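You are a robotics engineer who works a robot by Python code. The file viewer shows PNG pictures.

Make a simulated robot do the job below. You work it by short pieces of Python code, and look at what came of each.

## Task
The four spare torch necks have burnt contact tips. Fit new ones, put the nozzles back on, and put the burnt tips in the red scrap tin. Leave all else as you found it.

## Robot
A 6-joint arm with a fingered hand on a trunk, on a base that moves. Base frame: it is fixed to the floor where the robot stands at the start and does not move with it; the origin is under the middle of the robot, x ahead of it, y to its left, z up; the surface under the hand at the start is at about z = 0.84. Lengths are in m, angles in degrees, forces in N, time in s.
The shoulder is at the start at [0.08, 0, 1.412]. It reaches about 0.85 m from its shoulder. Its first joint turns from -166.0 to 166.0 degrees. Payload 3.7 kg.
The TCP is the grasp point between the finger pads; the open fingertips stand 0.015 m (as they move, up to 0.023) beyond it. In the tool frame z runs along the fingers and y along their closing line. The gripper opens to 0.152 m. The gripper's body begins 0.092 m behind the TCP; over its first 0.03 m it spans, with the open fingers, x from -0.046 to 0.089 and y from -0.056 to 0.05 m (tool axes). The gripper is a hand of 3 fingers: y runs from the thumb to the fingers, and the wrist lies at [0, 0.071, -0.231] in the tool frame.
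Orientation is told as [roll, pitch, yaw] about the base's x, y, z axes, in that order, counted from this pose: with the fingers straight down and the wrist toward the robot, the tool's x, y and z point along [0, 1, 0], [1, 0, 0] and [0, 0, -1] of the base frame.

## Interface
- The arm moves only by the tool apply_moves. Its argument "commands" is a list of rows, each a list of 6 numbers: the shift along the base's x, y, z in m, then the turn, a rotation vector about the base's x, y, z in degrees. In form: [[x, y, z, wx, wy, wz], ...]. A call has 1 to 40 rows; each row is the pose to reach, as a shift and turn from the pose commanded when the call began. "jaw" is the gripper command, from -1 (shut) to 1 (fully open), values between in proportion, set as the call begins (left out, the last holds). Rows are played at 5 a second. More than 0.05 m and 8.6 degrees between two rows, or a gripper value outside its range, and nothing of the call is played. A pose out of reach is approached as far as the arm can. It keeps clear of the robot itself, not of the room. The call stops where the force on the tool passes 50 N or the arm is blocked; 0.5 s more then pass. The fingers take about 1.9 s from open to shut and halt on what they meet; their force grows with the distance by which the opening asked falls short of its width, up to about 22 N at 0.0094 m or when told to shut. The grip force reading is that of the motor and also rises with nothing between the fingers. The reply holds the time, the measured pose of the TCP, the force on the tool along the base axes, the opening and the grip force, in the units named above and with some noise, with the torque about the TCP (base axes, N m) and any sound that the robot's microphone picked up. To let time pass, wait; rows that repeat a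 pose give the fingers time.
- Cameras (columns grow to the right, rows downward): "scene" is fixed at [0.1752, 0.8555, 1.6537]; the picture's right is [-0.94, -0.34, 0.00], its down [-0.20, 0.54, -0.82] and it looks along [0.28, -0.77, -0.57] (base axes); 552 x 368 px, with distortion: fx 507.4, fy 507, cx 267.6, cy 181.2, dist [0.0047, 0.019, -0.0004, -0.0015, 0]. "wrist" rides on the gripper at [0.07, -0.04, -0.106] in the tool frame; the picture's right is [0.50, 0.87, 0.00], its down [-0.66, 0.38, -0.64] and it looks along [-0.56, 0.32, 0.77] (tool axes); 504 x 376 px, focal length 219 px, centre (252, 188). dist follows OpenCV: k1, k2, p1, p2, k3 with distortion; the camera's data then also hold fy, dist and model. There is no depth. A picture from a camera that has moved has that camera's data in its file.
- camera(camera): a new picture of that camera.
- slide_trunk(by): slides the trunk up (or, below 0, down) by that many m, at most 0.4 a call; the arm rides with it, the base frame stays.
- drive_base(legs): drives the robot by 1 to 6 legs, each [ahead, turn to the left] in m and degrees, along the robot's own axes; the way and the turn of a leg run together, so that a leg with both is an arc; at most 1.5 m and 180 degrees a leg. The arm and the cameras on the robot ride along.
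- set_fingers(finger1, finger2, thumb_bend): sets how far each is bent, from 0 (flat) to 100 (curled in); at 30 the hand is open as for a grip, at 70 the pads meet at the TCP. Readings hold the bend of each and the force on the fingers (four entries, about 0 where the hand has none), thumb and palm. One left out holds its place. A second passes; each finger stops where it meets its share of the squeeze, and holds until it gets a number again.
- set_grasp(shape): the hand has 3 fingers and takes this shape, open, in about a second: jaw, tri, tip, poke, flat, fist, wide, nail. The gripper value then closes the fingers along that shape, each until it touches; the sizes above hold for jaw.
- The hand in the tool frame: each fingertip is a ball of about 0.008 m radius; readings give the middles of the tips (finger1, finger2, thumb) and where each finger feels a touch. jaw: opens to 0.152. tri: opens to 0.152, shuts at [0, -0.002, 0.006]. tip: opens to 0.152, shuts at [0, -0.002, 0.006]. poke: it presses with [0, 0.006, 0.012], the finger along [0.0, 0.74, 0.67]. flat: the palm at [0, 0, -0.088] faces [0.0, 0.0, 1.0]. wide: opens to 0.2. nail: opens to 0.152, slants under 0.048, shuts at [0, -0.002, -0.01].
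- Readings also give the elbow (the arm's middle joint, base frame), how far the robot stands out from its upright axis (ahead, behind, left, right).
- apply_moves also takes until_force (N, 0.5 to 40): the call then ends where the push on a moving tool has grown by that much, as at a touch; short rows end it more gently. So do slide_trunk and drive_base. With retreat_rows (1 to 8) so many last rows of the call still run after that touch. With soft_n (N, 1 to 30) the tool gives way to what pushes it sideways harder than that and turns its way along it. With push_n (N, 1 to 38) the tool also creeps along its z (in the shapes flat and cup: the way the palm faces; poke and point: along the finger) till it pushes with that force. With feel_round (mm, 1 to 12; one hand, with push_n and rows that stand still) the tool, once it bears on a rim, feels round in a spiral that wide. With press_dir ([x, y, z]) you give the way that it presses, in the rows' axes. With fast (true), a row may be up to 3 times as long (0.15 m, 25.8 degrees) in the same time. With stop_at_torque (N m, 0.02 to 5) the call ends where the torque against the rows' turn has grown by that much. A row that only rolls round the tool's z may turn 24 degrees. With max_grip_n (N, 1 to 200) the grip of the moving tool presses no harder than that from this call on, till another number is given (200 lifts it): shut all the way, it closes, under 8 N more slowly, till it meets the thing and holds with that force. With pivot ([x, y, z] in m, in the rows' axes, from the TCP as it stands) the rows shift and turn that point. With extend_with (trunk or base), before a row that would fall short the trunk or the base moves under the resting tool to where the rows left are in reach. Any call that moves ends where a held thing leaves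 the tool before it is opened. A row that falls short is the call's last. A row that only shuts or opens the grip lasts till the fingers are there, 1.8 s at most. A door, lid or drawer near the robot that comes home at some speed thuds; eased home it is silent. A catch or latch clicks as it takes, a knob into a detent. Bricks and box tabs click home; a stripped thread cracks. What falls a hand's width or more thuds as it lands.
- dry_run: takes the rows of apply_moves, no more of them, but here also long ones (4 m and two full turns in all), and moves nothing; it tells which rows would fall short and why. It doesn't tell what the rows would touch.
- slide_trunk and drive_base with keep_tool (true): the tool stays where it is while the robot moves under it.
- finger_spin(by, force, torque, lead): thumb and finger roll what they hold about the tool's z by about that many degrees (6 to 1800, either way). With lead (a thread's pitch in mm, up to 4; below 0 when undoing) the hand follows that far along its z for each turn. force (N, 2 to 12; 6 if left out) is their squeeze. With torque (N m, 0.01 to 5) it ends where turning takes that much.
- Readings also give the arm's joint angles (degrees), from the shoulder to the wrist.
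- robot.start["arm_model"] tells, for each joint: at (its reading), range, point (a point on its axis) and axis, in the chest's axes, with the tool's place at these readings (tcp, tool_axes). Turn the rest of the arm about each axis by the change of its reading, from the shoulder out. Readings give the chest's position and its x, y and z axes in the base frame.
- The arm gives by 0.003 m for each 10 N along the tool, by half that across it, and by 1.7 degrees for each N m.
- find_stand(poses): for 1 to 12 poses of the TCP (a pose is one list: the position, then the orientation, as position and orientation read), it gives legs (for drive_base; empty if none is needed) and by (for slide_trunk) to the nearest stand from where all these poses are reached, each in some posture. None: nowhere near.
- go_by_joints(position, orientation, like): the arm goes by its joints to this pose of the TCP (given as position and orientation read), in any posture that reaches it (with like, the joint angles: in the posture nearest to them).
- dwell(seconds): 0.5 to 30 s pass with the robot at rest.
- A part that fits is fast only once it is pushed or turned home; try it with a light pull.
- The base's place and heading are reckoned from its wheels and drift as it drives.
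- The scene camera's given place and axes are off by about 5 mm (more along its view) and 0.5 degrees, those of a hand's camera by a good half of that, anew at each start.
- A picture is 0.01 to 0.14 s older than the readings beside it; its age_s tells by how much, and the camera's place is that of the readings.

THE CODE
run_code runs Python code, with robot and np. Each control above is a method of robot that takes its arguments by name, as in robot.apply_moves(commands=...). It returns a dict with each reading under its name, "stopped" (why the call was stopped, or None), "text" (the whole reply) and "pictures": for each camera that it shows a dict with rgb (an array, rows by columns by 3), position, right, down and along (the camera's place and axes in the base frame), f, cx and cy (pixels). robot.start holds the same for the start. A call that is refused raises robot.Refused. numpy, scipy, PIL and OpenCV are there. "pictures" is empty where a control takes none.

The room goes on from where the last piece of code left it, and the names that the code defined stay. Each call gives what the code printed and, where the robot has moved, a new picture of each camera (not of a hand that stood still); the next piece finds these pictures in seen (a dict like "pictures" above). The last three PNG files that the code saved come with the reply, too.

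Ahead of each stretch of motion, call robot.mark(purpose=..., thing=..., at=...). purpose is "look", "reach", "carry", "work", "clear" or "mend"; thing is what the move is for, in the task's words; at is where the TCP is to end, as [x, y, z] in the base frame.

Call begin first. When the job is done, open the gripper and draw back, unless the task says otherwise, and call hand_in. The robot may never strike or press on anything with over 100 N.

Request:
begin()

```text
The code runs in /workdir/runs/start0.
time: 0.0
position: [0.3588, -0.3937, 0.9221]
orientation: [0.0, 0.0, -0.1]
contact_force: [0.3, -0.9, 0.6]
ft_torque: [-0.02, 0.01, -0.03]
finger_gap: 0.1519
finger_force: 0.1
shape: jaw
bend: [30.0, 30.0, 30.0]
finger forces: [0.0, 0.0, 0.0, 0.1, 0.1, 0.0]
fingertips: [[0.0734, 0.0417, 0.0058], [-0.0732, 0.0422, 0.0064], [0.0002, -0.0841, 0.0054]]
joint angles: [48.4, 45.0, 0.0, 43.5, -31.7, -114.0, -54.9]
elbow: [0.2582, -0.1983, 1.1951]
trunk travel left (down, up): [-0.772, 0.068]
robot x, y, heading: [0.0002, -0.0, -0.0]
stands out: [0.492, 0.268, 0.304, 0.479]
chest position: [0.0004, -0.0008, 1.4127]
chest axes: [[1.0, 0.0, 0.0], [0.0, 1.0, 0.0001], [0.0, -0.0001, 1.0]]
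at 0 s; pictures: scene, wrist
```

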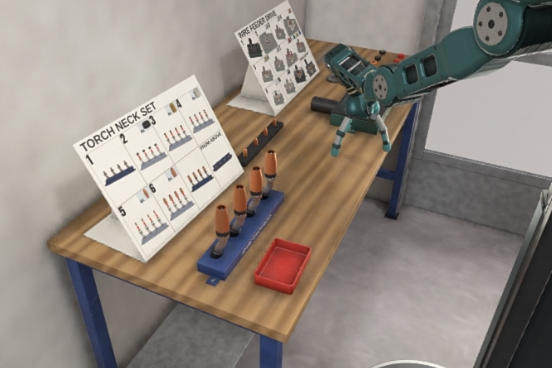

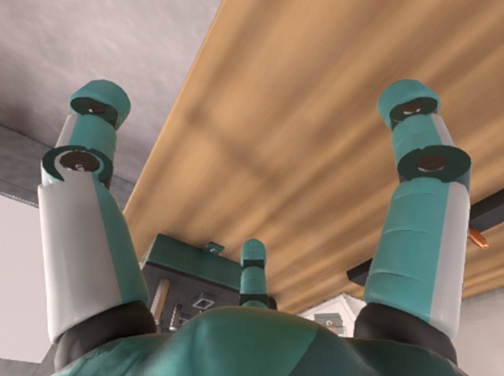

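```python
from PIL import Image
import cv2, json
st=robot.start
for k,v in st.items():
    if k not in('pictures',): print(k, v if k!='text' else '')
for c,p in st['pictures'].items():
    print(c,{k:v for k,v in p.items() if k!='rgb'})
def crop(rgb,box,s,name):
    x0,y0,x1,y1=box
    im=cv2.resize(np.ascontiguousarray(rgb[y0:y1,x0:x1]),None,fx=s,fy=s,interpolation=cv2.INTER_CUBIC)
    Image.fromarray(im).save(name)
sc=st['pictures']['scene']['rgb']
crop(sc,(60,60,260,270),5,'a.png')
crop(sc,(180,110,330,310),6,'b.png')
crop(sc,(220,0,440,170),5,'c.png')
```

```text
stopped None
text 
time 0.0
position [0.3588, -0.3937, 0.9221]
orientation [0.0, 0.0, -0.1]
contact_force [0.3, -0.9, 0.6]
ft_torque [-0.02, 0.01, -0.03]
finger_gap 0.1519
finger_force 0.1
shape jaw
bend [30.0, 30.0, 30.0]
finger forces [0.0, 0.0, 0.0, 0.1, 0.1, 0.0]
fingertips [[0.0734, 0.0417, 0.0058], [-0.0732, 0.0422, 0.0064], [0.0002, -0.0841, 0.0054]]
joint angles [48.4, 45.0, 0.0, 43.5, -31.7, -114.0, -54.9]
elbow [0.2582, -0.1983, 1.1951]
trunk travel left (down, up) [-0.772, 0.068]
robot x, y, heading [0.0002, -0.0, -0.0]
stands out [0.492, 0.268, 0.304, 0.479]
chest position [0.0004, -0.0008, 1.4127]
chest axes [[1.0, 0.0, 0.0], [0.0, 1.0, 0.0001], [0.0, -0.0001, 1.0]]
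arm_model {'at': [48.37, 45.01, 0.0, 43.51, -31.72, -114.02, -54.88], 'range': [[-164.0, 164.0], [-66.0, 124.0], [0.0, 0.0], [2.0, 147.0], [-164.0, 164.0], [-115.0, 55.0], [-172.0, 172.0]], 'point': [[0.08, 0.0002, 0.0983], [0.08, 0.0002, 0.0001], [0.1281, -0.0539, -0.0723], [0.2568, -0.1988, -0.2164], [0.3118, -0.2607, -0.2536], [0.43, -0.3936, -0.2582], [0.385, -0.3936, -0.3118]], 'axis': [[0.0, -0.0001, -1.0], [-0.7474, -0.6644, 0.0001], [0.0, 0.0, 0.0], [-0.7474, -0.6644, 0.0001], [0.6641, -0.7472, -0.0258], [-0.6268, -0.5752, 0.5256], [-0.6426, 0.0001, -0.7662]], 'slides': [False, False, False, False, False, False, False], 'tcp': [0.3594, -0.3936, -0.4888], 'tool_axes': [[0.0001, 1.0, 0.0], [1.0, -0.0001, 0.0002], [0.0002, 0.0, -1.0]]}
scene {'position': array([0.1752, 0.8555, 1.6537]), 'right': array([-0.9405, -0.3399,  0.    ]), 'down': array([-0.1951,  0.5398, -0.8189]), 'along': array([ 0.2783, -0.7701, -0.574 ]), 'f': 507.4, 'cx': 267.6, 'cy': 181.2, 'fy': 507.0, 'dist': array([ 0.0047,  0.019 , -0.0004, -0.0015,  0.    ]), 'model': 'radial', 'age_s': 0.099}
wrist {'position': array([ 0.3197, -0.323 ,  1.0292]), 'right': array([ 8.661e-01,  5.000e-01, -7.000e-04]), 'down': array([ 0.3831, -0.6626,  0.6436]), 'along': array([ 0.3212, -0.5577, -0.7654]), 'f': 219.3, 'cx': 252.0, 'cy': 188.0, 'age_s': 0.039}
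at 0 s; pictures: a.png, b.png, c.png
```

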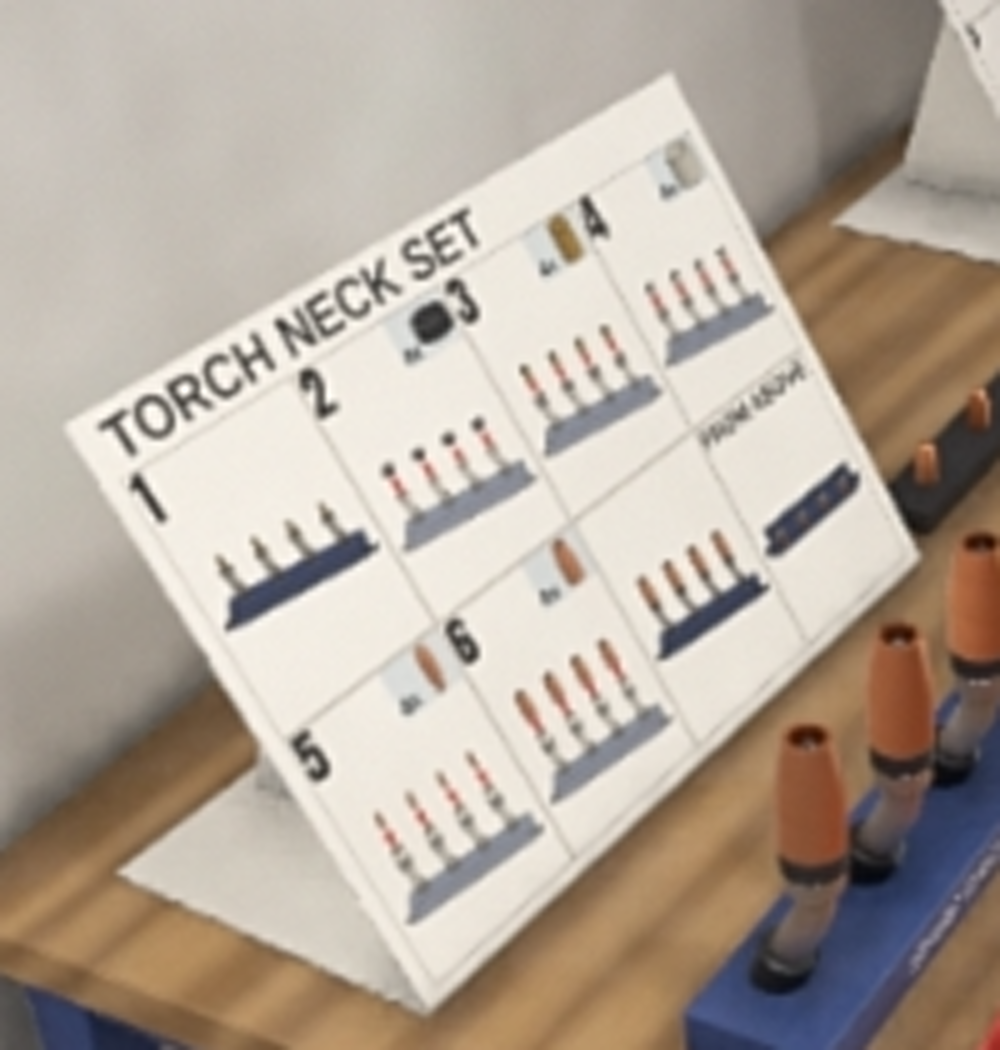

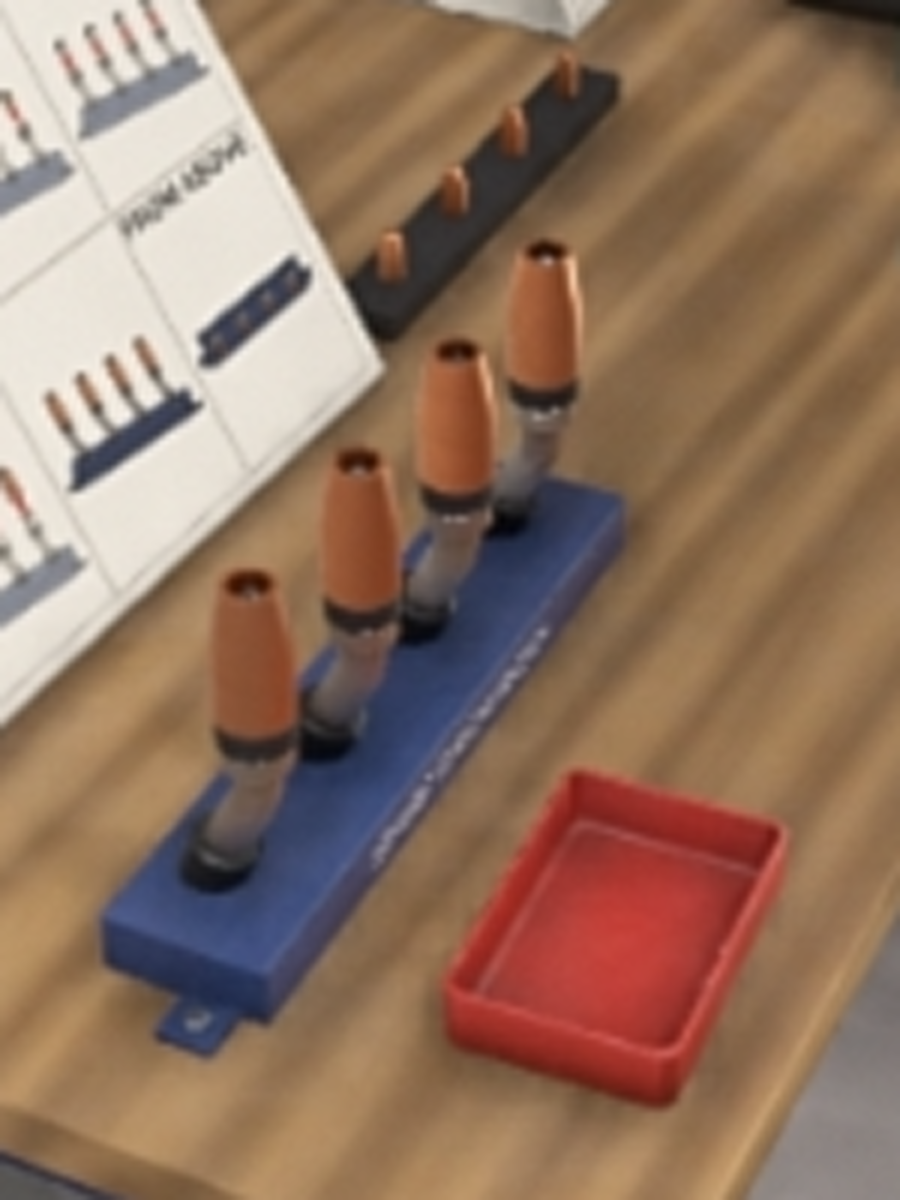

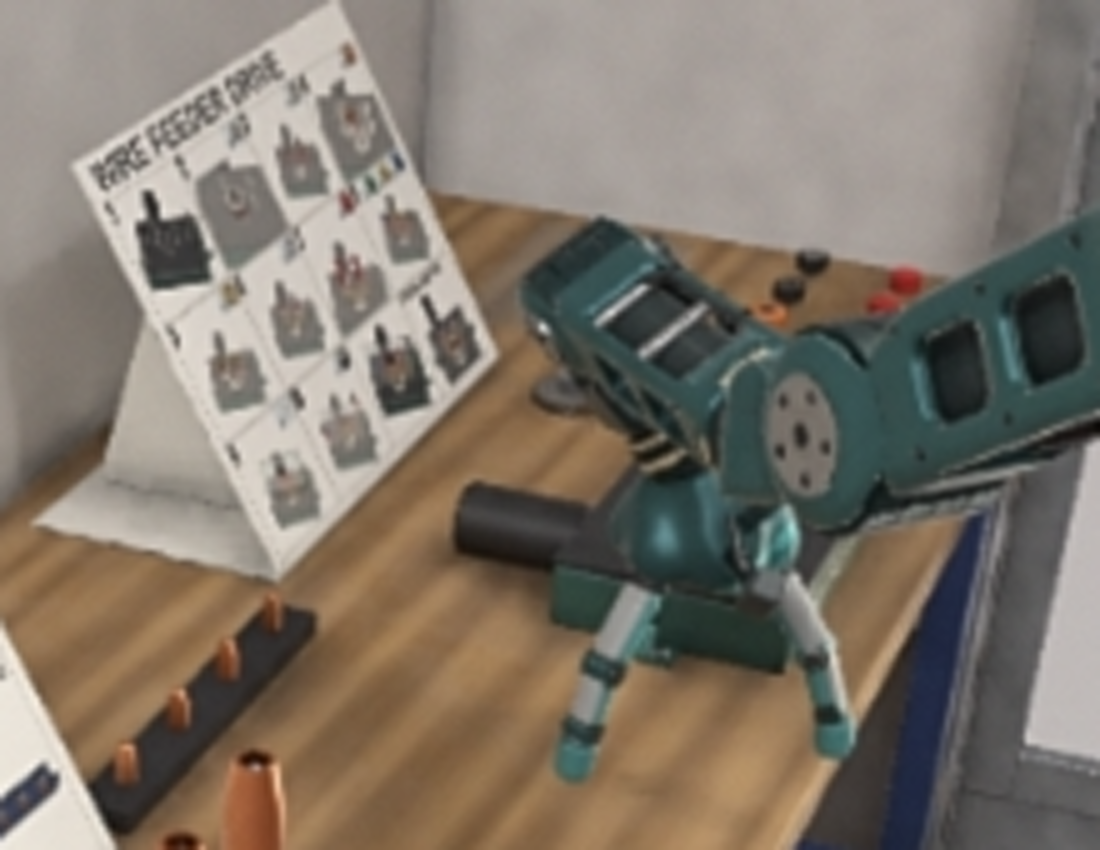

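```python
def avg(cam,n=12):
    ps=[robot.camera(camera=cam)['pictures'][cam] for _ in range(n)]
    p=dict(ps[-1]); p['rgb']=np.mean([q['rgb'].astype(float) for q in ps],0).round().astype(np.uint8)
    return p
S0=avg('scene',16)
def ray(p,u,v):
    if 'dist' in p:
        K=np.array([[p['f'],0,p['cx']],[0,p.get('fy',p['f']),p['cy']],[0,0,1]])
        x,y=cv2.undistortPoints(np.array([[[u,v]]],float),K,np.array(p['dist']))[0,0]
    else: x,y=(u-p['cx'])/p['f'],(v-p['cy'])/p['f']
    d=x*np.array(p['right'])+y*np.array(p['down'])+np.array(p['along'])
    return np.array(p['position']),d/np.linalg.norm(d)
def onz(p,u,v,z):
    o,d=ray(p,u,v); return o+d*(z-o[2])/d[2]
def proj(p,X):
    X=np.atleast_2d(X)-np.array(p['position'])
    c=np.stack([X@p['right'],X@p['down'],X@p['along']],1)
    if 'dist' in p:
        K=np.array([[p['f'],0,p['cx']],[0,p.get('fy',p['f']),p['cy']],[0,0,1]])
        return cv2.projectPoints(c,np.zeros(3),np.zeros(3),K,np.array(p['dist']))[0][:,0]
    return np.stack([p['cx']+p['f']*c[:,0]/c[:,2],p['cy']+p['f']*c[:,1]/c[:,2]],1)
def crop(rgb,box,s,name,grid=0,pts=None):
    x0,y0,x1,y1=box
    im=cv2.resize(np.ascontiguousarray(rgb[y0:y1,x0:x1]),None,fx=s,fy=s,interpolation=cv2.INTER_CUBIC)
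    if grid:
        for x in range((x0//grid+1)*grid,x1,grid):
            X=int((x-x0+.5)*s); cv2.line(im,(X,0),(X,8),(255,255,0),1); cv2.putText(im,str(x),(X-12,20),0,.4,(255,255,0),1)
            for y in range((y0//grid+1)*grid,y1,grid):
                cv2.circle(im,(X,int((y-y0+.5)*s)),1,(0,255,255),-1)
        for y in range((y0//grid+1)*grid,y1,grid):
            Y=int((y-y0+.5)*s); cv2.line(im,(0,Y),(8,Y),(255,255,0),1); cv2.putText(im,str(y),(10,Y+4),0,.4,(255,255,0),1)
    if pts is not None:
        for u,v in pts: cv2.drawMarker(im,(int((u-x0+.5)*s),int((v-y0+.5)*s)),(0,255,0),cv2.MARKER_CROSS,9,1)
    if name: Image.fromarray(im).save(name)
    return im
crop(S0['rgb'],(190,185,320,300),8,'a.png',10)
crop(S0['rgb'],(225,110,300,210),11,'b.png',10)
crop(S0['rgb'],(100,85,245,240),7,'c.png')
for n,(u,v) in dict(t1=(47,244),t2=(283,342),t3=(416,108),tinA=(255,283),tinB=(291,294),standA=(197.5,271),standB=(224,280),standC=(284,200),strip1=(244,166),strip2=(283,127),card1=(146,262),card2=(244,172)).items():
    print(n,onz(S0,u,v,.84).round(3))
```

```text
t1 [0.973 0.185 0.84 ]
t2 [0.358 0.261 0.84 ]
t3 [ 0.231 -0.836  0.84 ]
tinA [0.464 0.136 0.84 ]
tinB [0.381 0.139 0.84 ]
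standA [0.598 0.145 0.84 ]
standB [0.531 0.15  0.84 ]
standC [ 0.499 -0.169  0.84 ]
strip1 [ 0.661 -0.286  0.84 ]
strip2 [ 0.628 -0.546  0.84 ]
card1 [0.721 0.159 0.84 ]
card2 [ 0.649 -0.256  0.84 ]
at 0 s; pictures: a.png, b.png, c.png
```

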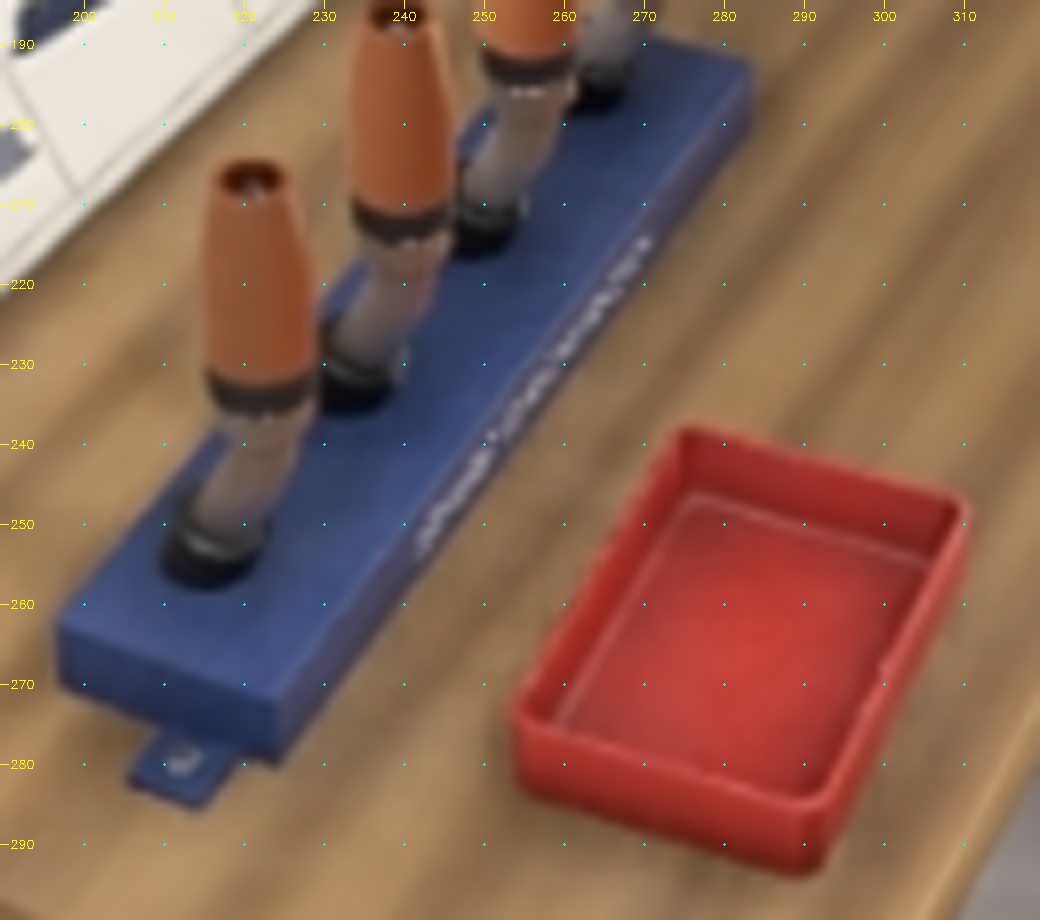

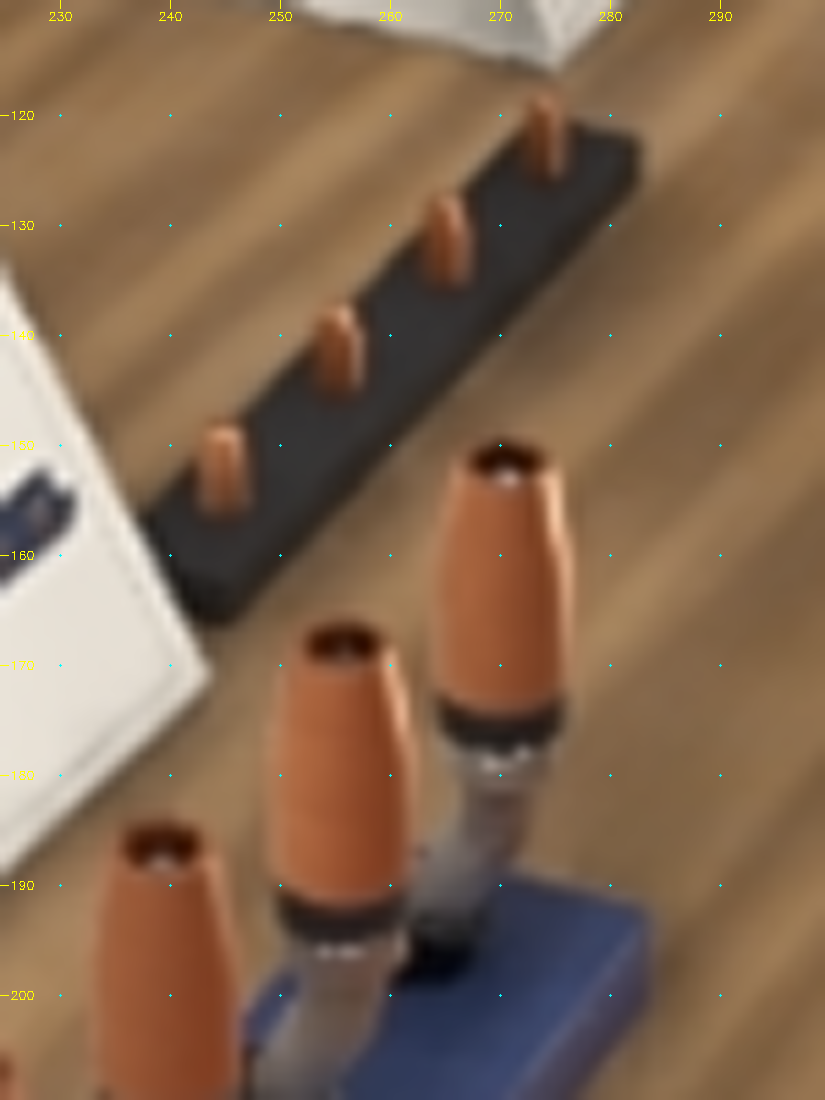

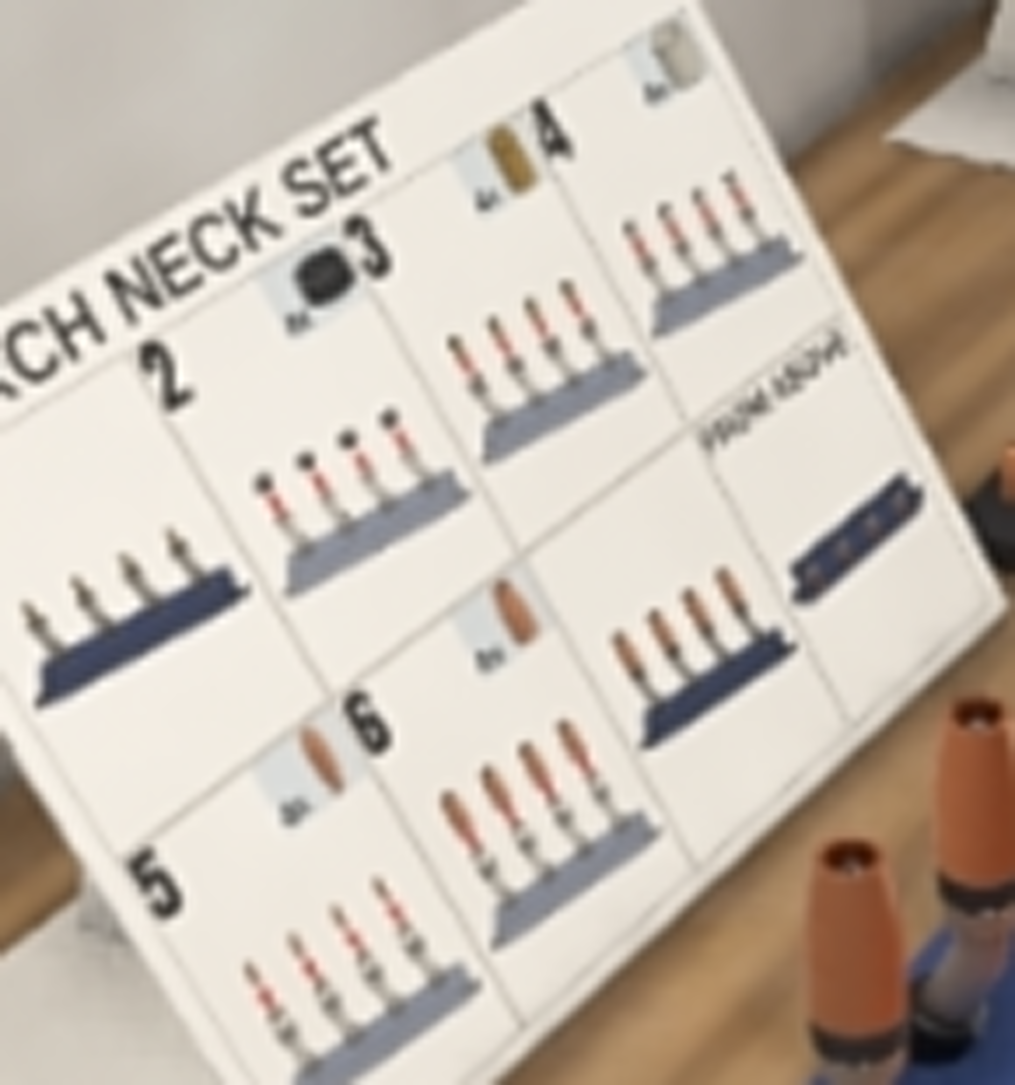

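```python
# super-resolved by averaging; rectify the card
src=np.float32([[73,145.5],[194,74.5],[244,171],[145.7,262.5]])
dst=np.float32([[0,0],[1400,0],[1400,950],[0,950]])
H=cv2.getPerspectiveTransform(src,dst)
Image.fromarray(cv2.warpPerspective(S0['rgb'],H,(1400,950),flags=cv2.INTER_CUBIC)).save('a.png')
src=np.float32([[224,271.5],[283.3,192.5],[283.5,200],[224,280]])
H=cv2.getPerspectiveTransform(src,np.float32([[0,50],[1400,50],[1400,170],[0,170]]))
Image.fromarray(cv2.warpPerspective(S0['rgb'],H,(1400,220),flags=cv2.INTER_CUBIC)).save('b.png')
tops=[(220.8,206.8),(239.2,186.3),(255.7,168),(270.5,151.3)]
bases=[(216.3,254),(233.5,232),(249,212.7),(263.5,195)]
for z in(.86,.865):
    print(z,[onz(S0,*b,z).round(4) for b in bases])
for z in(.96,.98,.99,1.0):
    P=np.array([onz(S0,*b,z) for b in tops]);print(z,P.round(4),np.linalg.norm(np.diff(P,axis=0),axis=1))
for z in(.85,.855):
    print([onz(S0,*b,z).round(4) for b in [(245,155.3),(255.3,144.3),(265,134.5),(274,124.8)]])
for z in (.86,.865): print([onz(S0,*b,z).round(4) for b in [(196.5,262.5),(224,271.5),(283.3,192.5)]])
for z in (.86,.865): print([onz(S0,*b,z).round(4) for b in [(253.5,274),(291,285.5),(311,247),(275,237.5)]])
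```

```text
0.86 [array([0.5715, 0.1   , 0.86  ]), array([0.5647, 0.0169, 0.86  ]), array([ 0.5571, -0.0642,  0.86  ]), array([ 0.5487, -0.1463,  0.86  ])]
0.865 [array([0.569 , 0.1048, 0.865 ]), array([0.5622, 0.0221, 0.865 ]), array([ 0.5547, -0.0584,  0.865 ]), array([ 0.5463, -0.14  ,  0.865 ])]
0.96 [[ 0.5756  0.0534  0.96  ]
 [ 0.5671 -0.0329  0.96  ]
 [ 0.5586 -0.1187  0.96  ]
 [ 0.5505 -0.2053  0.96  ]] [0.08668919 0.08625698 0.08690276]
0.98 [[ 0.564   0.0765  0.98  ]
 [ 0.5558 -0.0073  0.98  ]
 [ 0.5475 -0.0906  0.98  ]
 [ 0.5397 -0.1747  0.98  ]] [0.08418986 0.08377012 0.08439728]
0.99 [[ 0.5583  0.0881  0.99  ]
 [ 0.5502  0.0055  0.99  ]
 [ 0.542  -0.0766  0.99  ]
 [ 0.5343 -0.1594  0.99  ]] [0.0829402  0.08252668 0.08314453]
1.0 [[ 0.5525  0.0996  1.    ]
 [ 0.5445  0.0183  1.    ]
 [ 0.5365 -0.0626  1.    ]
 [ 0.5289 -0.1441  1.    ]] [0.08169053 0.08128325 0.08189179]
[array([ 0.6738, -0.3263,  0.85  ]), array([ 0.6678, -0.3962,  0.85  ]), array([ 0.6605, -0.4632,  0.85  ]), array([ 0.6547, -0.5332,  0.85  ])]
[array([ 0.6707, -0.3189,  0.855 ]), array([ 0.6647, -0.3884,  0.855 ]), array([ 0.6575, -0.455 ,  0.855 ]), array([ 0.6517, -0.5246,  0.855 ])]
[array([0.6014, 0.1397, 0.86  ]), array([0.5328, 0.1445, 0.86  ]), array([ 0.5033, -0.1745,  0.86  ])]
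[array([0.5987, 0.1443, 0.865 ]), array([0.5305, 0.149 , 0.865 ]), array([ 0.5013, -0.168 ,  0.865 ])]
[array([0.4698, 0.1298, 0.86  ]), array([0.3834, 0.1342, 0.86  ]), array([0.3764, 0.0049, 0.86  ]), array([0.4651, 0.0019, 0.86  ])]
[array([0.4679, 0.1344, 0.865 ]), array([0.382 , 0.1388, 0.865 ]), array([0.3752, 0.0102, 0.865 ]), array([0.4633, 0.0073, 0.865 ])]
at 0 s; pictures: a.png, b.png
```

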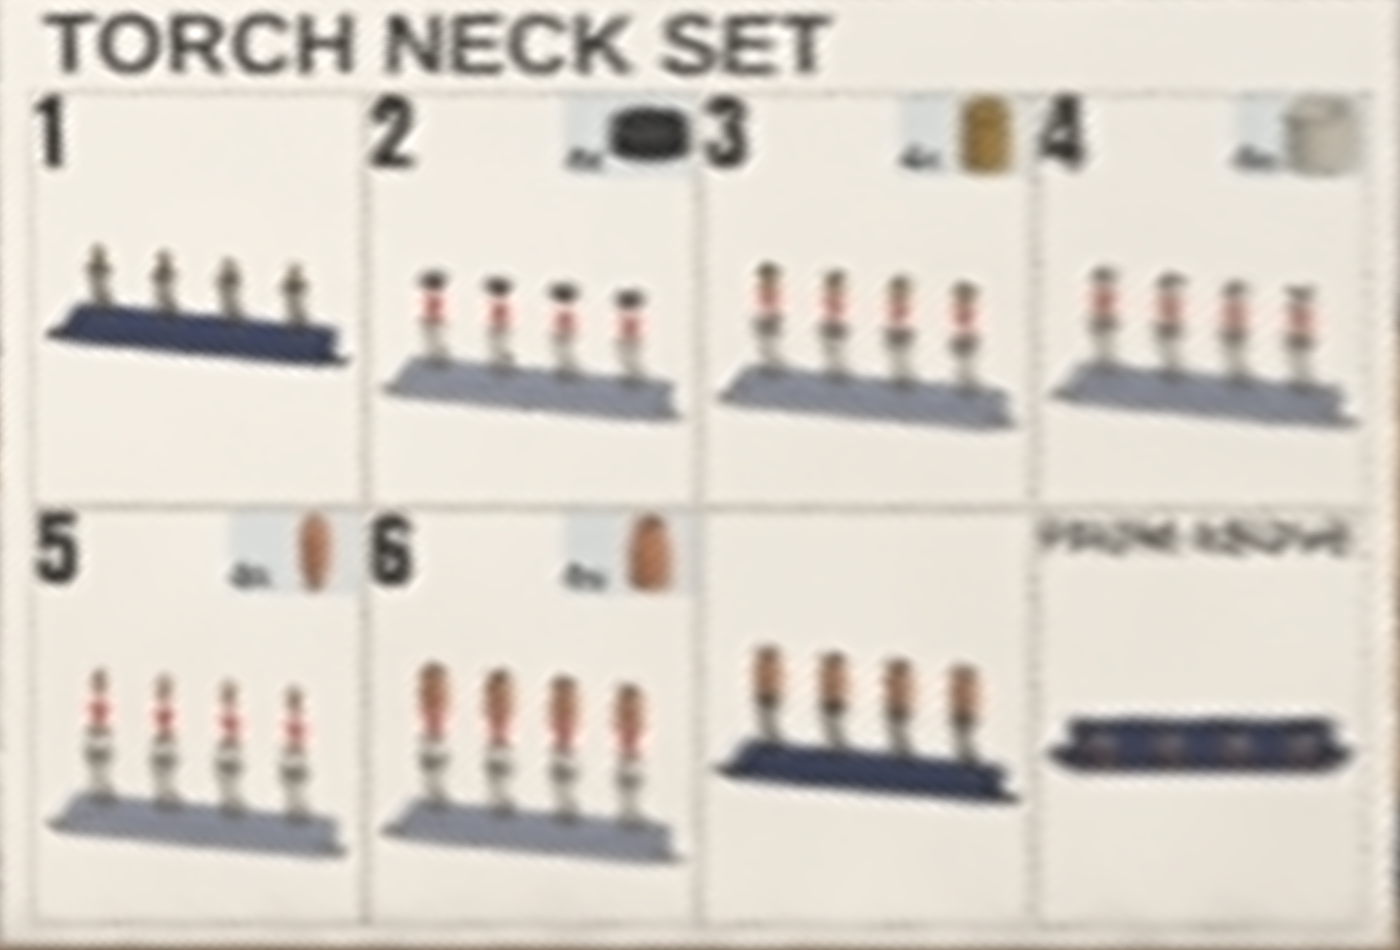

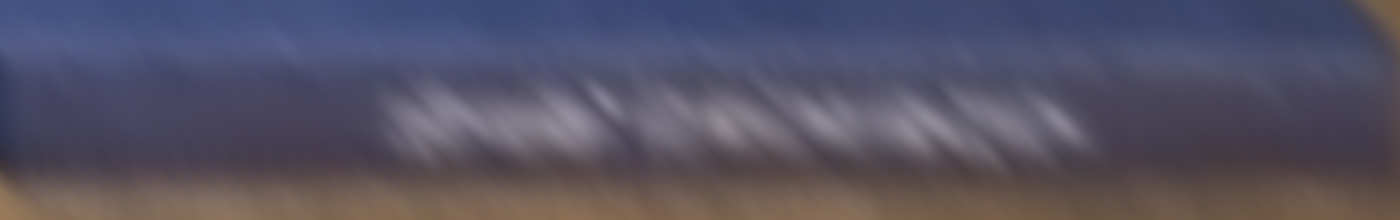

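```python
from scipy.spatial.transform import Rotation as Rot
from scipy.optimize import least_squares
AM=st['arm_model']; IDX=[0,1,3,4,5,6]
R0=np.array([[0,1,0],[1,0,0],[0,0,-1]],float).T
def Rof(o): return Rot.from_euler('xyz',o,degrees=True).as_matrix()@R0
def rodr(a,t):
    K=np.array([[0,-a[2],a[1]],[a[2],0,-a[0]],[-a[1],a[0],0]]); return np.eye(3)+np.sin(t)*K+(1-np.cos(t))*K@K
AX=[np.array(a)/max(np.linalg.norm(a),1e-9) for a in AM['axis']]; PT=[np.array(p) for p in AM['point']]
def fk(q,allp=False):
    R=np.eye(3);t=np.zeros(3);pts=[]
    for i,qq in zip(IDX,q):
        pts.append(R@PT[i]+t)
        Ri=rodr(AX[i],np.radians(qq-AM['at'][i])); t=t+R@(PT[i]-Ri@PT[i]); R=R@Ri
    out=(R@np.array(AM['tcp'])+t, R@np.array(AM['tool_axes']).T)
    return out+(pts,) if allp else out
LO=np.array([AM['range'][i][0] for i in IDX]);HI=np.array([AM['range'][i][1] for i in IDX])
def ik(p,R,q0,base=(0,0,0),cz=1.4127):
    Rb=rodr([0,0,1],np.radians(base[2])); pc=Rb.T@(np.array(p)-[base[0],base[1],cz]); Rc=Rb.T@R
    def f(q):
        a,b=fk(q); return np.r_[(a-pc)*5,(b-Rc)[:,1:].ravel()*.7]
    r=least_squares(f,np.clip(q0,LO+.01,HI-.01),bounds=(LO,HI),x_scale=50,max_nfev=60)
    return r.x,np.linalg.norm(r.fun)
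q0=np.array([AM['at'][i] for i in IDX])
print([np.linalg.norm(PT[3]-PT[1]),np.linalg.norm(PT[5]-PT[3])])
NK=np.array([[0.5525,0.0996],[0.5445,0.0183],[0.5365,-0.0626],[0.5289,-0.1441]])
TP=np.array([[0.672,-0.322],[0.666,-0.392],[0.659,-0.459],[0.653,-0.529]])
for yaw in (0,-45,-90,-135,180,135,90,45):
    poses=[[*NK[0],.97,0,0,yaw],[*NK[3],.97,0,0,yaw],[*NK[0],1.08,0,0,yaw],[*NK[3],1.08,0,0,yaw],[*TP[0],.87,0,0,yaw],[*TP[3],.87,0,0,yaw],[.42,.07,.9,0,0,yaw]]
    try: print(yaw,robot.find_stand(poses=poses)['text'])
    except Exception as e: print(yaw,e)
# card corners
A=onz(S0,145.7,262.5,.84);B=onz(S0,244,171,.84)
e=(B-A)/np.linalg.norm(B-A)
for (u,v),C in (((73,145.5),A),((194,74.5),B)):
    o,d=ray(S0,u,v); s=((C-o)@e)/(d@e); print(C,o+s*d)
```

```text
[np.float64(0.34312022674275555), np.float64(0.26399340900863416)]
0 legs: None
by: None
-45 legs: None
by: None
-90 legs: None
by: None
-135 legs: [[0.0, -63.4], [0.3354, 0.0], [0.0, 33.4]]
by: 0.0
180 legs: None
by: None
135 legs: None
by: None
90 legs: None
by: None
45 legs: None
by: None
[0.72054404 0.16076677 0.84      ] [0.86597122 0.13677517 1.1061607 ]
[ 0.65092723 -0.26122157  0.84      ] [ 0.79812295 -0.28550493  1.10415661]
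at 0 s; pictures: scene, wrist
```

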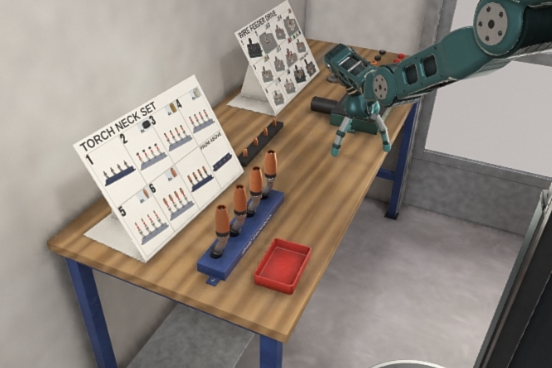

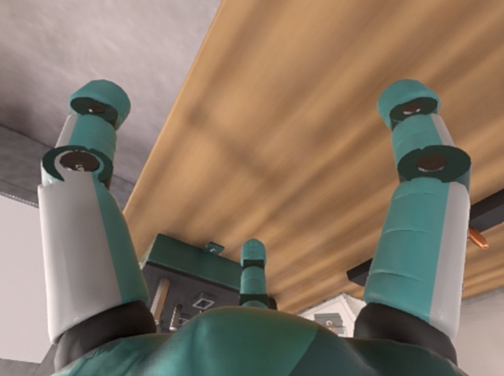

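```python
import time
def ikbest(p,R,base=(0,0,0),cz=1.4127,seeds=None):
    best=None
    sh=np.array([base[0]+.08*np.cos(np.radians(base[2])),base[1]+.08*np.sin(np.radians(base[2]))])
    j1=-(np.degrees(np.arctan2(p[1]-sh[1],p[0]-sh[0]))-base[2])
    out=[]
    for s in ([j1,55,30,0,-60,0],[j1,55,30,0,-60,120],[j1,55,30,0,-60,-120],[j1,55,30,150,40,0],[j1,55,30,-150,40,0]):
        q,e=ik(p,R,np.array(s,float),base,cz)
        if e<2e-3: out.append(q)
    if not out: return None
    return max(out,key=lambda q:np.minimum(q-LO,HI-q).min())
t=time.time()
for dz in (-.54,-.44,-.34,-.24):
  for r in (.35,.45,.55,.62):
    s=''
    for yaw in (0,60,120,180,-120,-60):
        q=ikbest([.08+r,0,1.4127+dz],Rof([0,0,yaw]))
        s+=f' {yaw}:'+(str(q.round().astype(int).tolist()) if q is not None else '-')
    print(dz,r,s)
print(time.time()-t)
```

```text
-0.54 0.35  0:- 60:- 120:[-11, 4, 100, -37, -89, -113] 180:- -120:[11, 4, 100, 37, -89, 113] -60:-
-0.54 0.45  0:[0, 57, 6, 0, -102, 0] 60:[-7, 36, 49, -33, -109, -57] 120:[-8, 21, 76, -37, -82, -111] 180:- -120:[8, 21, 76, 37, -82, 111] -60:[7, 36, 49, 33, -109, 57]
-0.54 0.55  0:- 60:- 120:[-7, 48, 26, -42, -63, -97] 180:- -120:[7, 48, 26, 42, -63, 97] -60:-
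-0.54 0.62  0:- 60:- 120:- 180:- -120:- -60:-
-0.44 0.35  0:- 60:- 120:[-11, 9, 117, -39, -106, -127] 180:- -120:[11, 9, 116, 39, -106, 127] -60:-
-0.44 0.45  0:- 60:- 120:[-8, 24, 93, -37, -98, -123] 180:- -120:[8, 24, 93, 37, -98, 123] -60:-
-0.44 0.55  0:- 60:- 120:[-7, 42, 60, -36, -85, -116] 180:- -120:[7, 42, 60, 36, -85, 115] -60:-
-0.44 0.62  0:- 60:- 120:- 180:- -120:- -60:-
-0.34 0.35  0:- 60:- 120:- 180:- -120:- -60:-
-0.34 0.45  0:- 60:- 120:[-8, 32, 103, -40, -112, -135] 180:- -120:[8, 32, 103, 40, -112, 135] -60:-
-0.34 0.55  0:- 60:- 120:[-7, 47, 73, -37, -99, -126] 180:- -120:[7, 47, 73, 37, -99, 126] -60:-
-0.34 0.62  0:- 60:- 120:[-6, 65, 34, -36, -82, -114] 180:- -120:[6, 65, 34, 36, -82, 114] -60:-
-0.24 0.35  0:- 60:- 120:- 180:- -120:- -60:-
-0.24 0.45  0:- 60:- 120:- 180:- -120:- -60:-
-0.24 0.55  0:- 60:- 120:[-7, 56, 77, -39, -110, -134] 180:- -120:[7, 56, 77, 39, -110, 134] -60:-
-0.24 0.62  0:- 60:- 120:[-6, 71, 43, -36, -94, -123] 180:- -120:[6, 71, 43, 36, -93, 123] -60:-
15.32990288734436
at 0 s; pictures: none, as the robot has not moved
```

```python
im=S0['rgb'].copy()
g=(255*(im/255.)**.6).astype(np.uint8)
crop(g,(40,230,330,368),4,'a.png',20)
crop(g,(330,80,552,368),4,'b.png',20)
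for n,(u,v) in dict(legFarFoot=(392,218),rim=(405,361),rimL=(375,367),rimR=(440,367)).items():
    print(n,[onz(S0,u,v,z).round(3).tolist() for z in (0,.2,.3)])
for z in (0,.1,.15,.2,.25,.3): print(z,onz(S0,252,337,z).round(3),onz(S0,232,367,z).round(3),onz(S0,178,312,z).round(3),onz(S0,135,362,z).round(3))
for z in (.6,.8,1.,1.2): print(z,onz(S0,548,190,z).round(3),onz(S0,478,366,z).round(3))
```

```text
legFarFoot [[0.262, -1.27, -0.0], [0.252, -1.013, 0.2], [0.246, -0.885, 0.3]]
rim [[0.088, -0.428, 0.0], [0.098, -0.273, 0.2], [0.104, -0.195, 0.3]]
rimL [[0.19, -0.364, 0.0], [0.188, -0.216, 0.2], [0.187, -0.142, 0.3]]
rimR [[-0.038, -0.446, 0.0], [-0.012, -0.289, 0.2], [0.001, -0.21, 0.3]]
0 [ 0.67  -0.334  0.   ] [ 0.691 -0.183  0.   ] [ 1.005 -0.347  0.   ] [ 1.042 -0.08   0.   ]
0.1 [ 0.64  -0.262  0.1  ] [ 0.66 -0.12  0.1 ] [ 0.955 -0.275  0.1  ] [ 0.99  -0.023  0.1  ]
0.15 [ 0.625 -0.226  0.15 ] [ 0.644 -0.089  0.15 ] [ 0.929 -0.238  0.15 ] [0.964 0.005 0.15 ]
0.2 [ 0.61 -0.19  0.2 ] [ 0.629 -0.057  0.2  ] [ 0.904 -0.202  0.2  ] [0.938 0.033 0.2  ]
0.25 [ 0.595 -0.154  0.25 ] [ 0.613 -0.026  0.25 ] [ 0.879 -0.165  0.25 ] [0.911 0.062 0.25 ]
0.3 [ 0.58  -0.118  0.3  ] [0.597 0.006 0.3  ] [ 0.854 -0.129  0.3  ] [0.885 0.09  0.3  ]
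0.6 [-0.263 -0.843  0.6  ] [-0.045 -0.008  0.6  ]
0.8 [-0.18  -0.521  0.8  ] [-0.003  0.156  0.8  ]
1.0 [-0.096 -0.198  1.   ] [0.038 0.32  1.   ]
1.2 [-0.013  0.124  1.2  ] [0.08  0.484 1.2  ]
at 0 s; pictures: a.png, b.png
```

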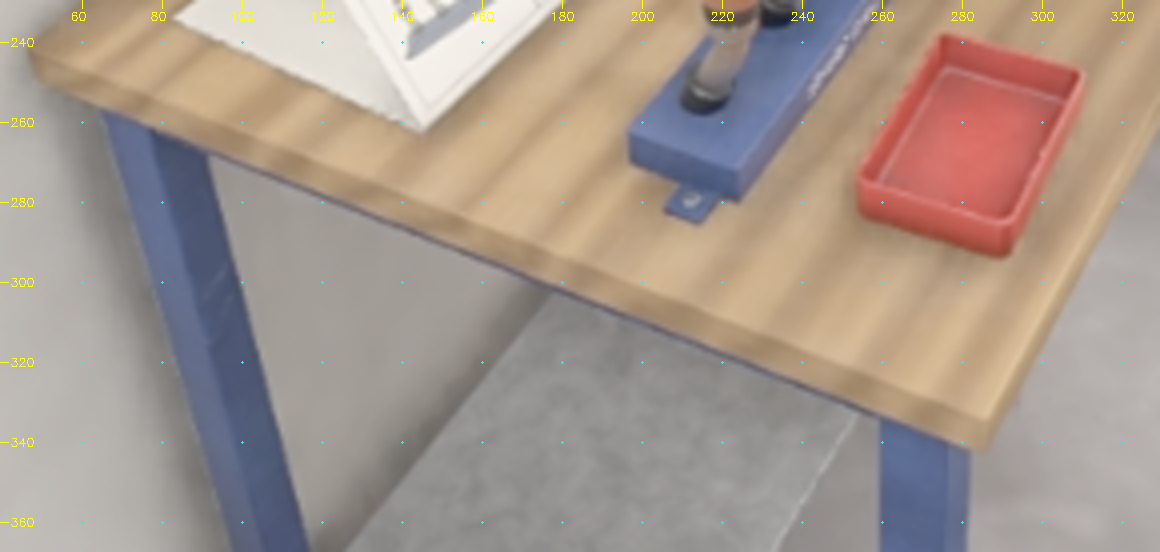

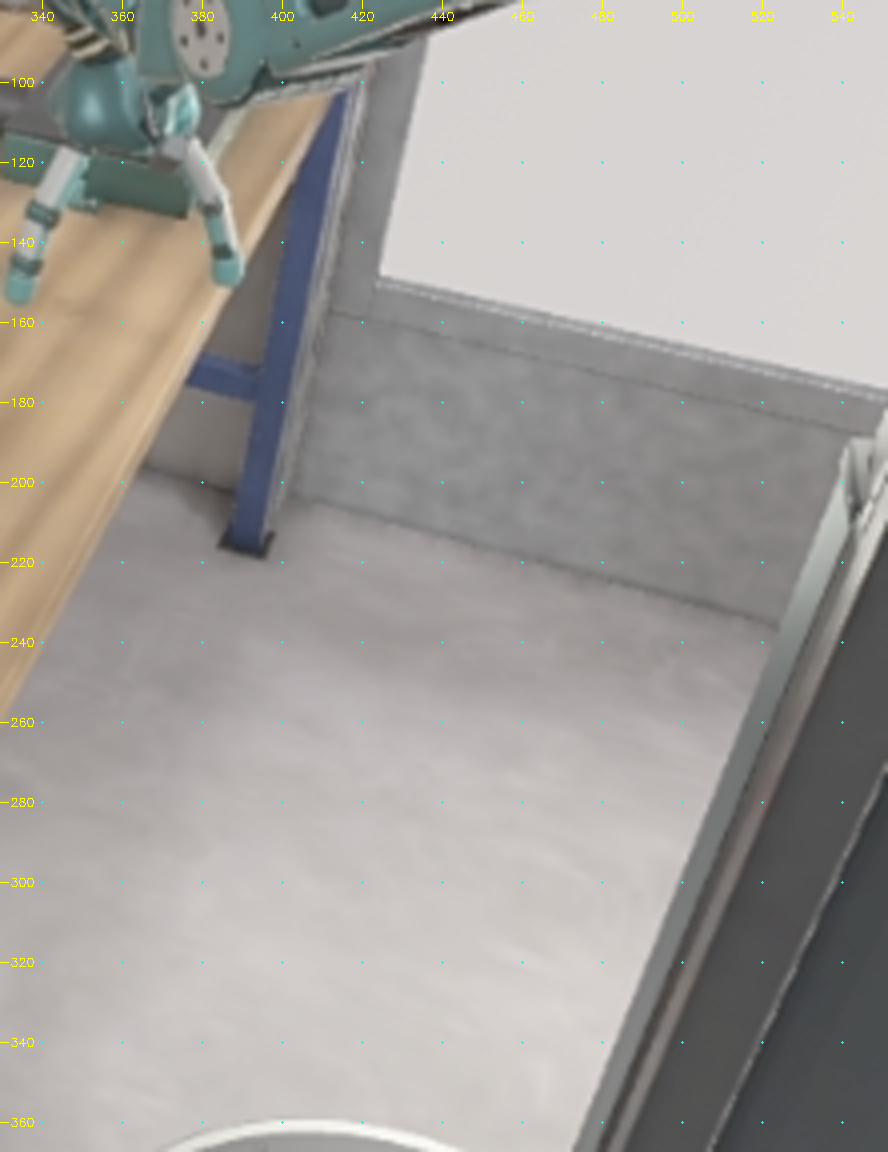

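```python
W0=PT[5]; WT=np.array(AM['tool_axes'])@(W0-np.array(AM['tcp'])); print(WT)
def ik2(p,R,base=(0,0,0),cz=1.4127):
    Rb=rodr([0,0,1],np.radians(base[2])); pc=Rb.T@(np.array(p)-[base[0],base[1],cz]); Rc=Rb.T@R
    w=pc+Rc@WT-PT[1]; r=np.hypot(w[0],w[1]); j1=-np.degrees(np.arctan2(w[1],w[0]))
    u=PT[3]-PT[1]; f=PT[5]-PT[3]; L1,L2=np.linalg.norm(u),np.linalg.norm(f)
    a1=np.arctan2(u[2],np.hypot(*u[:2])); a2=np.arctan2(f[2],np.hypot(*f[:2]))
    D=np.linalg.norm(w); c=(D*D-L1*L1-L2*L2)/(2*L1*L2)
    if abs(c)>1: return None
    e=np.arccos(c); b1=np.arctan2(w[2],r)-np.arctan2(L2*np.sin(e),L1+L2*np.cos(e))
    j2=AM['at'][1]+np.degrees(b1-a1); j4=AM['at'][3]+np.degrees(e-(a2-a1))
    R3=rodr(AX[0],np.radians(j1-AM['at'][0]))@rodr(AX[1],np.radians(j2-AM['at'][1]))@rodr(AX[3],np.radians(j4-AM['at'][3]))
    M=R3.T@Rc@np.array(AM['tool_axes'])
    # zero-wrist basis
    Z=rodr(AX[4],np.radians(-AM['at'][4]))@rodr(AX[5],np.radians(-AM['at'][5]))@rodr(AX[6],np.radians(-AM['at'][6]))
    ax=AX[4]; ay=rodr(AX[4],np.radians(-AM['at'][4]))@AX[5]; B=np.stack([ax,ay,np.cross(ax,ay)],1)
    E=Rot.from_matrix(B.T@M@Z.T@B).as_euler('XYX',degrees=True)
    wr=lambda a:(a+180)%360-180
    return np.array([j1,j2,j4,wr(E[0]+180),-E[1],wr(E[2]+180)])
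print(ik2(st['position'],Rof([0,0,0])))
def marg(q): return -99 if q is None else np.minimum(q-LO,HI-q).min()
def radial(p,base):
    sh=np.array([base[0]+.08*np.cos(np.radians(base[2])),base[1]+.08*np.sin(np.radians(base[2]))]); d=np.array(p[:2])-sh
    return np.hypot(*d),np.degrees(np.arctan2(d[1],d[0]))
for rel in (130,150):
  print('rel',rel)
  for dz in (-.6,-.55,-.5,-.45,-.4,-.35,-.3,-.25):
    print(dz,[int(marg(ik2([.08+r,0,1.4127+dz],Rof([0,0,rel])))) for r in (.3,.35,.4,.45,.5,.55,.58,.6,.62)])
print(onz(S0,275,116,.84),onz(S0,227,105,.84),onz(S0,311,110,.86),onz(S0,331,125,.84),onz(S0,377,134,.84))
```

```text
[ 7.0600000e-06  7.0646120e-02 -2.3058588e-01]
[  48.42183923   45.00970573   43.11161152  -31.66018378 -113.6578565
  -54.70753507]
rel 130
-0.6 [41, 42, 45, 49, 40, -99, -99, -99, -99]
-0.55 [32, 33, 36, 40, 46, 29, -99, -99, -99]
-0.5 [23, 24, 27, 31, 36, 44, 27, -99, -99]
-0.45 [13, 15, 19, 23, 28, 35, 42, 30, -99]
-0.4 [3, 6, 10, 15, 20, 27, 33, 38, 27]
-0.35 [-5, -1, 2, 7, 13, 20, 26, 30, 36]
-0.3 [-14, -10, -5, 0, 7, 14, 20, 24, 29]
-0.25 [-22, -17, -11, -5, 1, 9, 14, 19, 24]
rel 150
-0.6 [37, 35, 35, 36, 40, -99, -99, -99, -99]
-0.55 [31, 30, 30, 31, 32, 37, -99, -99, -99]
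-0.5 [25, 26, 25, 26, 28, 31, 34, 24, -99]
-0.45 [16, 21, 21, 22, 24, 26, 28, 31, 27]
-0.4 [9, 13, 17, 19, 20, 23, 24, 26, 29]
-0.35 [0, 3, 7, 13, 17, 20, 21, 23, 25]
-0.3 [-12, -7, -1, 4, 11, 17, 19, 20, 22]
-0.25 [-23, -16, -9, -2, 5, 13, 16, 18, 20]
[ 0.67803856 -0.61053305  0.84      ] [ 0.86582571 -0.6312112   0.84      ] [ 0.5646316  -0.65749969  0.86      ] [ 0.48226844 -0.61358523  0.84      ] [ 0.32813361 -0.60542574  0.84      ]
at 0 s; pictures: none, as the robot has not moved
```

```python
from scipy.spatial.transform import Slerp
from scipy.interpolate import PchipInterpolator
rs=[robot.camera(camera='wrist') for _ in range(8)]
print([k for k in rs[0]]); print(rs[0]['text'])
print(np.array([r['pictures']['wrist']['position'] for r in rs]))
def eul(R): return Rot.from_matrix(R@R0.T).as_euler('xyz',degrees=True)
CMD={'p':np.array([0.3594,-0.3936,0.9221]),'R':Rof([0,0,0])}
def Ryaw(yaw,tilt=0,tdir=0):
    # tilt: fingers lean toward horizontal direction tdir
    ax=np.array([np.sin(np.radians(tdir)),-np.cos(np.radians(tdir)),0])
    return rodr(ax,np.radians(tilt))@Rof([0,0,yaw])
def plan(wps,v=.04,w=7.5,ease=True,p0=None,Rs=None):
    p0=CMD['p'] if p0 is None else p0; Rs=CMD['R'] if Rs is None else Rs
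    P=[np.array(p0,float)]+[np.array(a[0],float) for a in wps]; RR=[Rs]
    for a in wps: RR.append(RR[-1] if a[1] is None else a[1])
    vs=[a[2] if len(a)>2 else v for a in wps]
    T=[0]
    for i in range(len(wps)):
        T.append(T[-1]+max(np.linalg.norm(P[i+1]-P[i])/vs[i],np.degrees(Rot.from_matrix(RR[i+1]@RR[i].T).magnitude())/w,.3))
    T=np.array(T); f=PchipInterpolator(T,np.array(P)) if len(T)>2 else (lambda t:P[0]+np.outer(t/T[-1],P[1]-P[0]))
    sl=Slerp(T,Rot.from_matrix(np.array(RR)))
    n=int(np.ceil(T[-1]))
    while True:
        if ease and n>=2:
            st_=np.ones(n+2); st_[0]=st_[-1]=.4; st_[1]=st_[-2]=.8
        else: st_=np.ones(n)
        t=np.clip(np.cumsum(st_)/st_.sum()*T[-1],0,T[-1])
        ps=f(t); Rm=sl(t).as_matrix()
        pp=np.vstack([P[0],ps]); RRm=np.concatenate([[RR[0]],Rm])
        dr=[np.degrees(Rot.from_matrix(RRm[i+1]@RRm[i].T).magnitude()) for i in range(len(t))]
        if np.linalg.norm(np.diff(pp,axis=0),axis=1).max()<.0495 and max(dr)<8.5: break
        n+=1
    rows=[[*(p-P[0]),*Rot.from_matrix(R@RR[0].T).as_rotvec(degrees=True)] for p,R in zip(ps,Rm)]
    return [[float(x) for x in r] for r in rows],ps,Rm
wps=[((.42,-.25,1.02),Ryaw(35,22,-30)),((.56,-.07,1.08),Ryaw(70,22,0))]
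rows,ps,Rm=plan(wps)
for p,R in zip(ps,Rm): print(p.round(3),ik2(p,R).round(0))
print(robot.dry_run(commands=rows)['text'])
```

```text
['stopped', 'text', 'taken', 'pictures']
taken
[[ 0.3197 -0.323   1.0292]
 [ 0.3197 -0.323   1.0292]
 [ 0.3197 -0.323   1.0292]
 [ 0.3197 -0.323   1.0292]
 [ 0.3197 -0.323   1.0292]
 [ 0.3197 -0.323   1.0292]
 [ 0.3197 -0.323   1.0292]
 [ 0.3197 -0.323   1.0292]]
[ 0.361 -0.385  0.93 ] [  47.   41.   53.  -33. -117.  -59.]
[ 0.367 -0.367  0.945] [  45.   35.   68.  -36. -120.  -65.]
[ 0.375 -0.343  0.963] [  42.   30.   82.  -38. -122.  -70.]
[ 0.385 -0.32   0.98 ] [  39.   26.   92.  -40. -123.  -75.]
[ 0.397 -0.295  0.996] [  35.   23.  101.  -42. -123.  -78.]
[ 0.409 -0.27   1.01 ] [  31.   20.  108.  -43. -123.  -81.]
[ 0.423 -0.244  1.023] [  26.   18.  113.  -44. -122.  -82.]
[ 0.439 -0.218  1.034] [  22.   19.  115.  -45. -123.  -85.]
[ 0.458 -0.191  1.045] [  18.   20.  116.  -45. -124.  -88.]
[ 0.479 -0.163  1.055] [  13.   22.  115.  -46. -124.  -90.]
[ 0.502 -0.135  1.064] [   9.   25.  113.  -46. -124.  -91.]
[ 0.528 -0.106  1.072] [   5.   28.  110.  -46. -123.  -91.]
[ 0.549 -0.082  1.078] [   2.   30.  106.  -45. -121.  -92.]
[ 0.56 -0.07  1.08] [   1.   31.  104.  -44. -120.  -92.]
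would fall short: row 1, 2, 3, 4, 5, 6, 7, 8, 9, 10, 11, 12, 13, 14 (row 1: joint 5 at its end (1 is at the shoulder); short by 0.008 m and 2.0 degrees; the last pose is in reach with the trunk moved by 0.05 m; with extend_with the robot looks for a place from which the rows are in reach)
fingertips at the last pose, as now bent (base frame): [[0.512, -0.006, 1.055], [0.639, -0.056, 1.106], [0.536, -0.149, 1.064]]
at 0 s; pictures: scene, wrist
```

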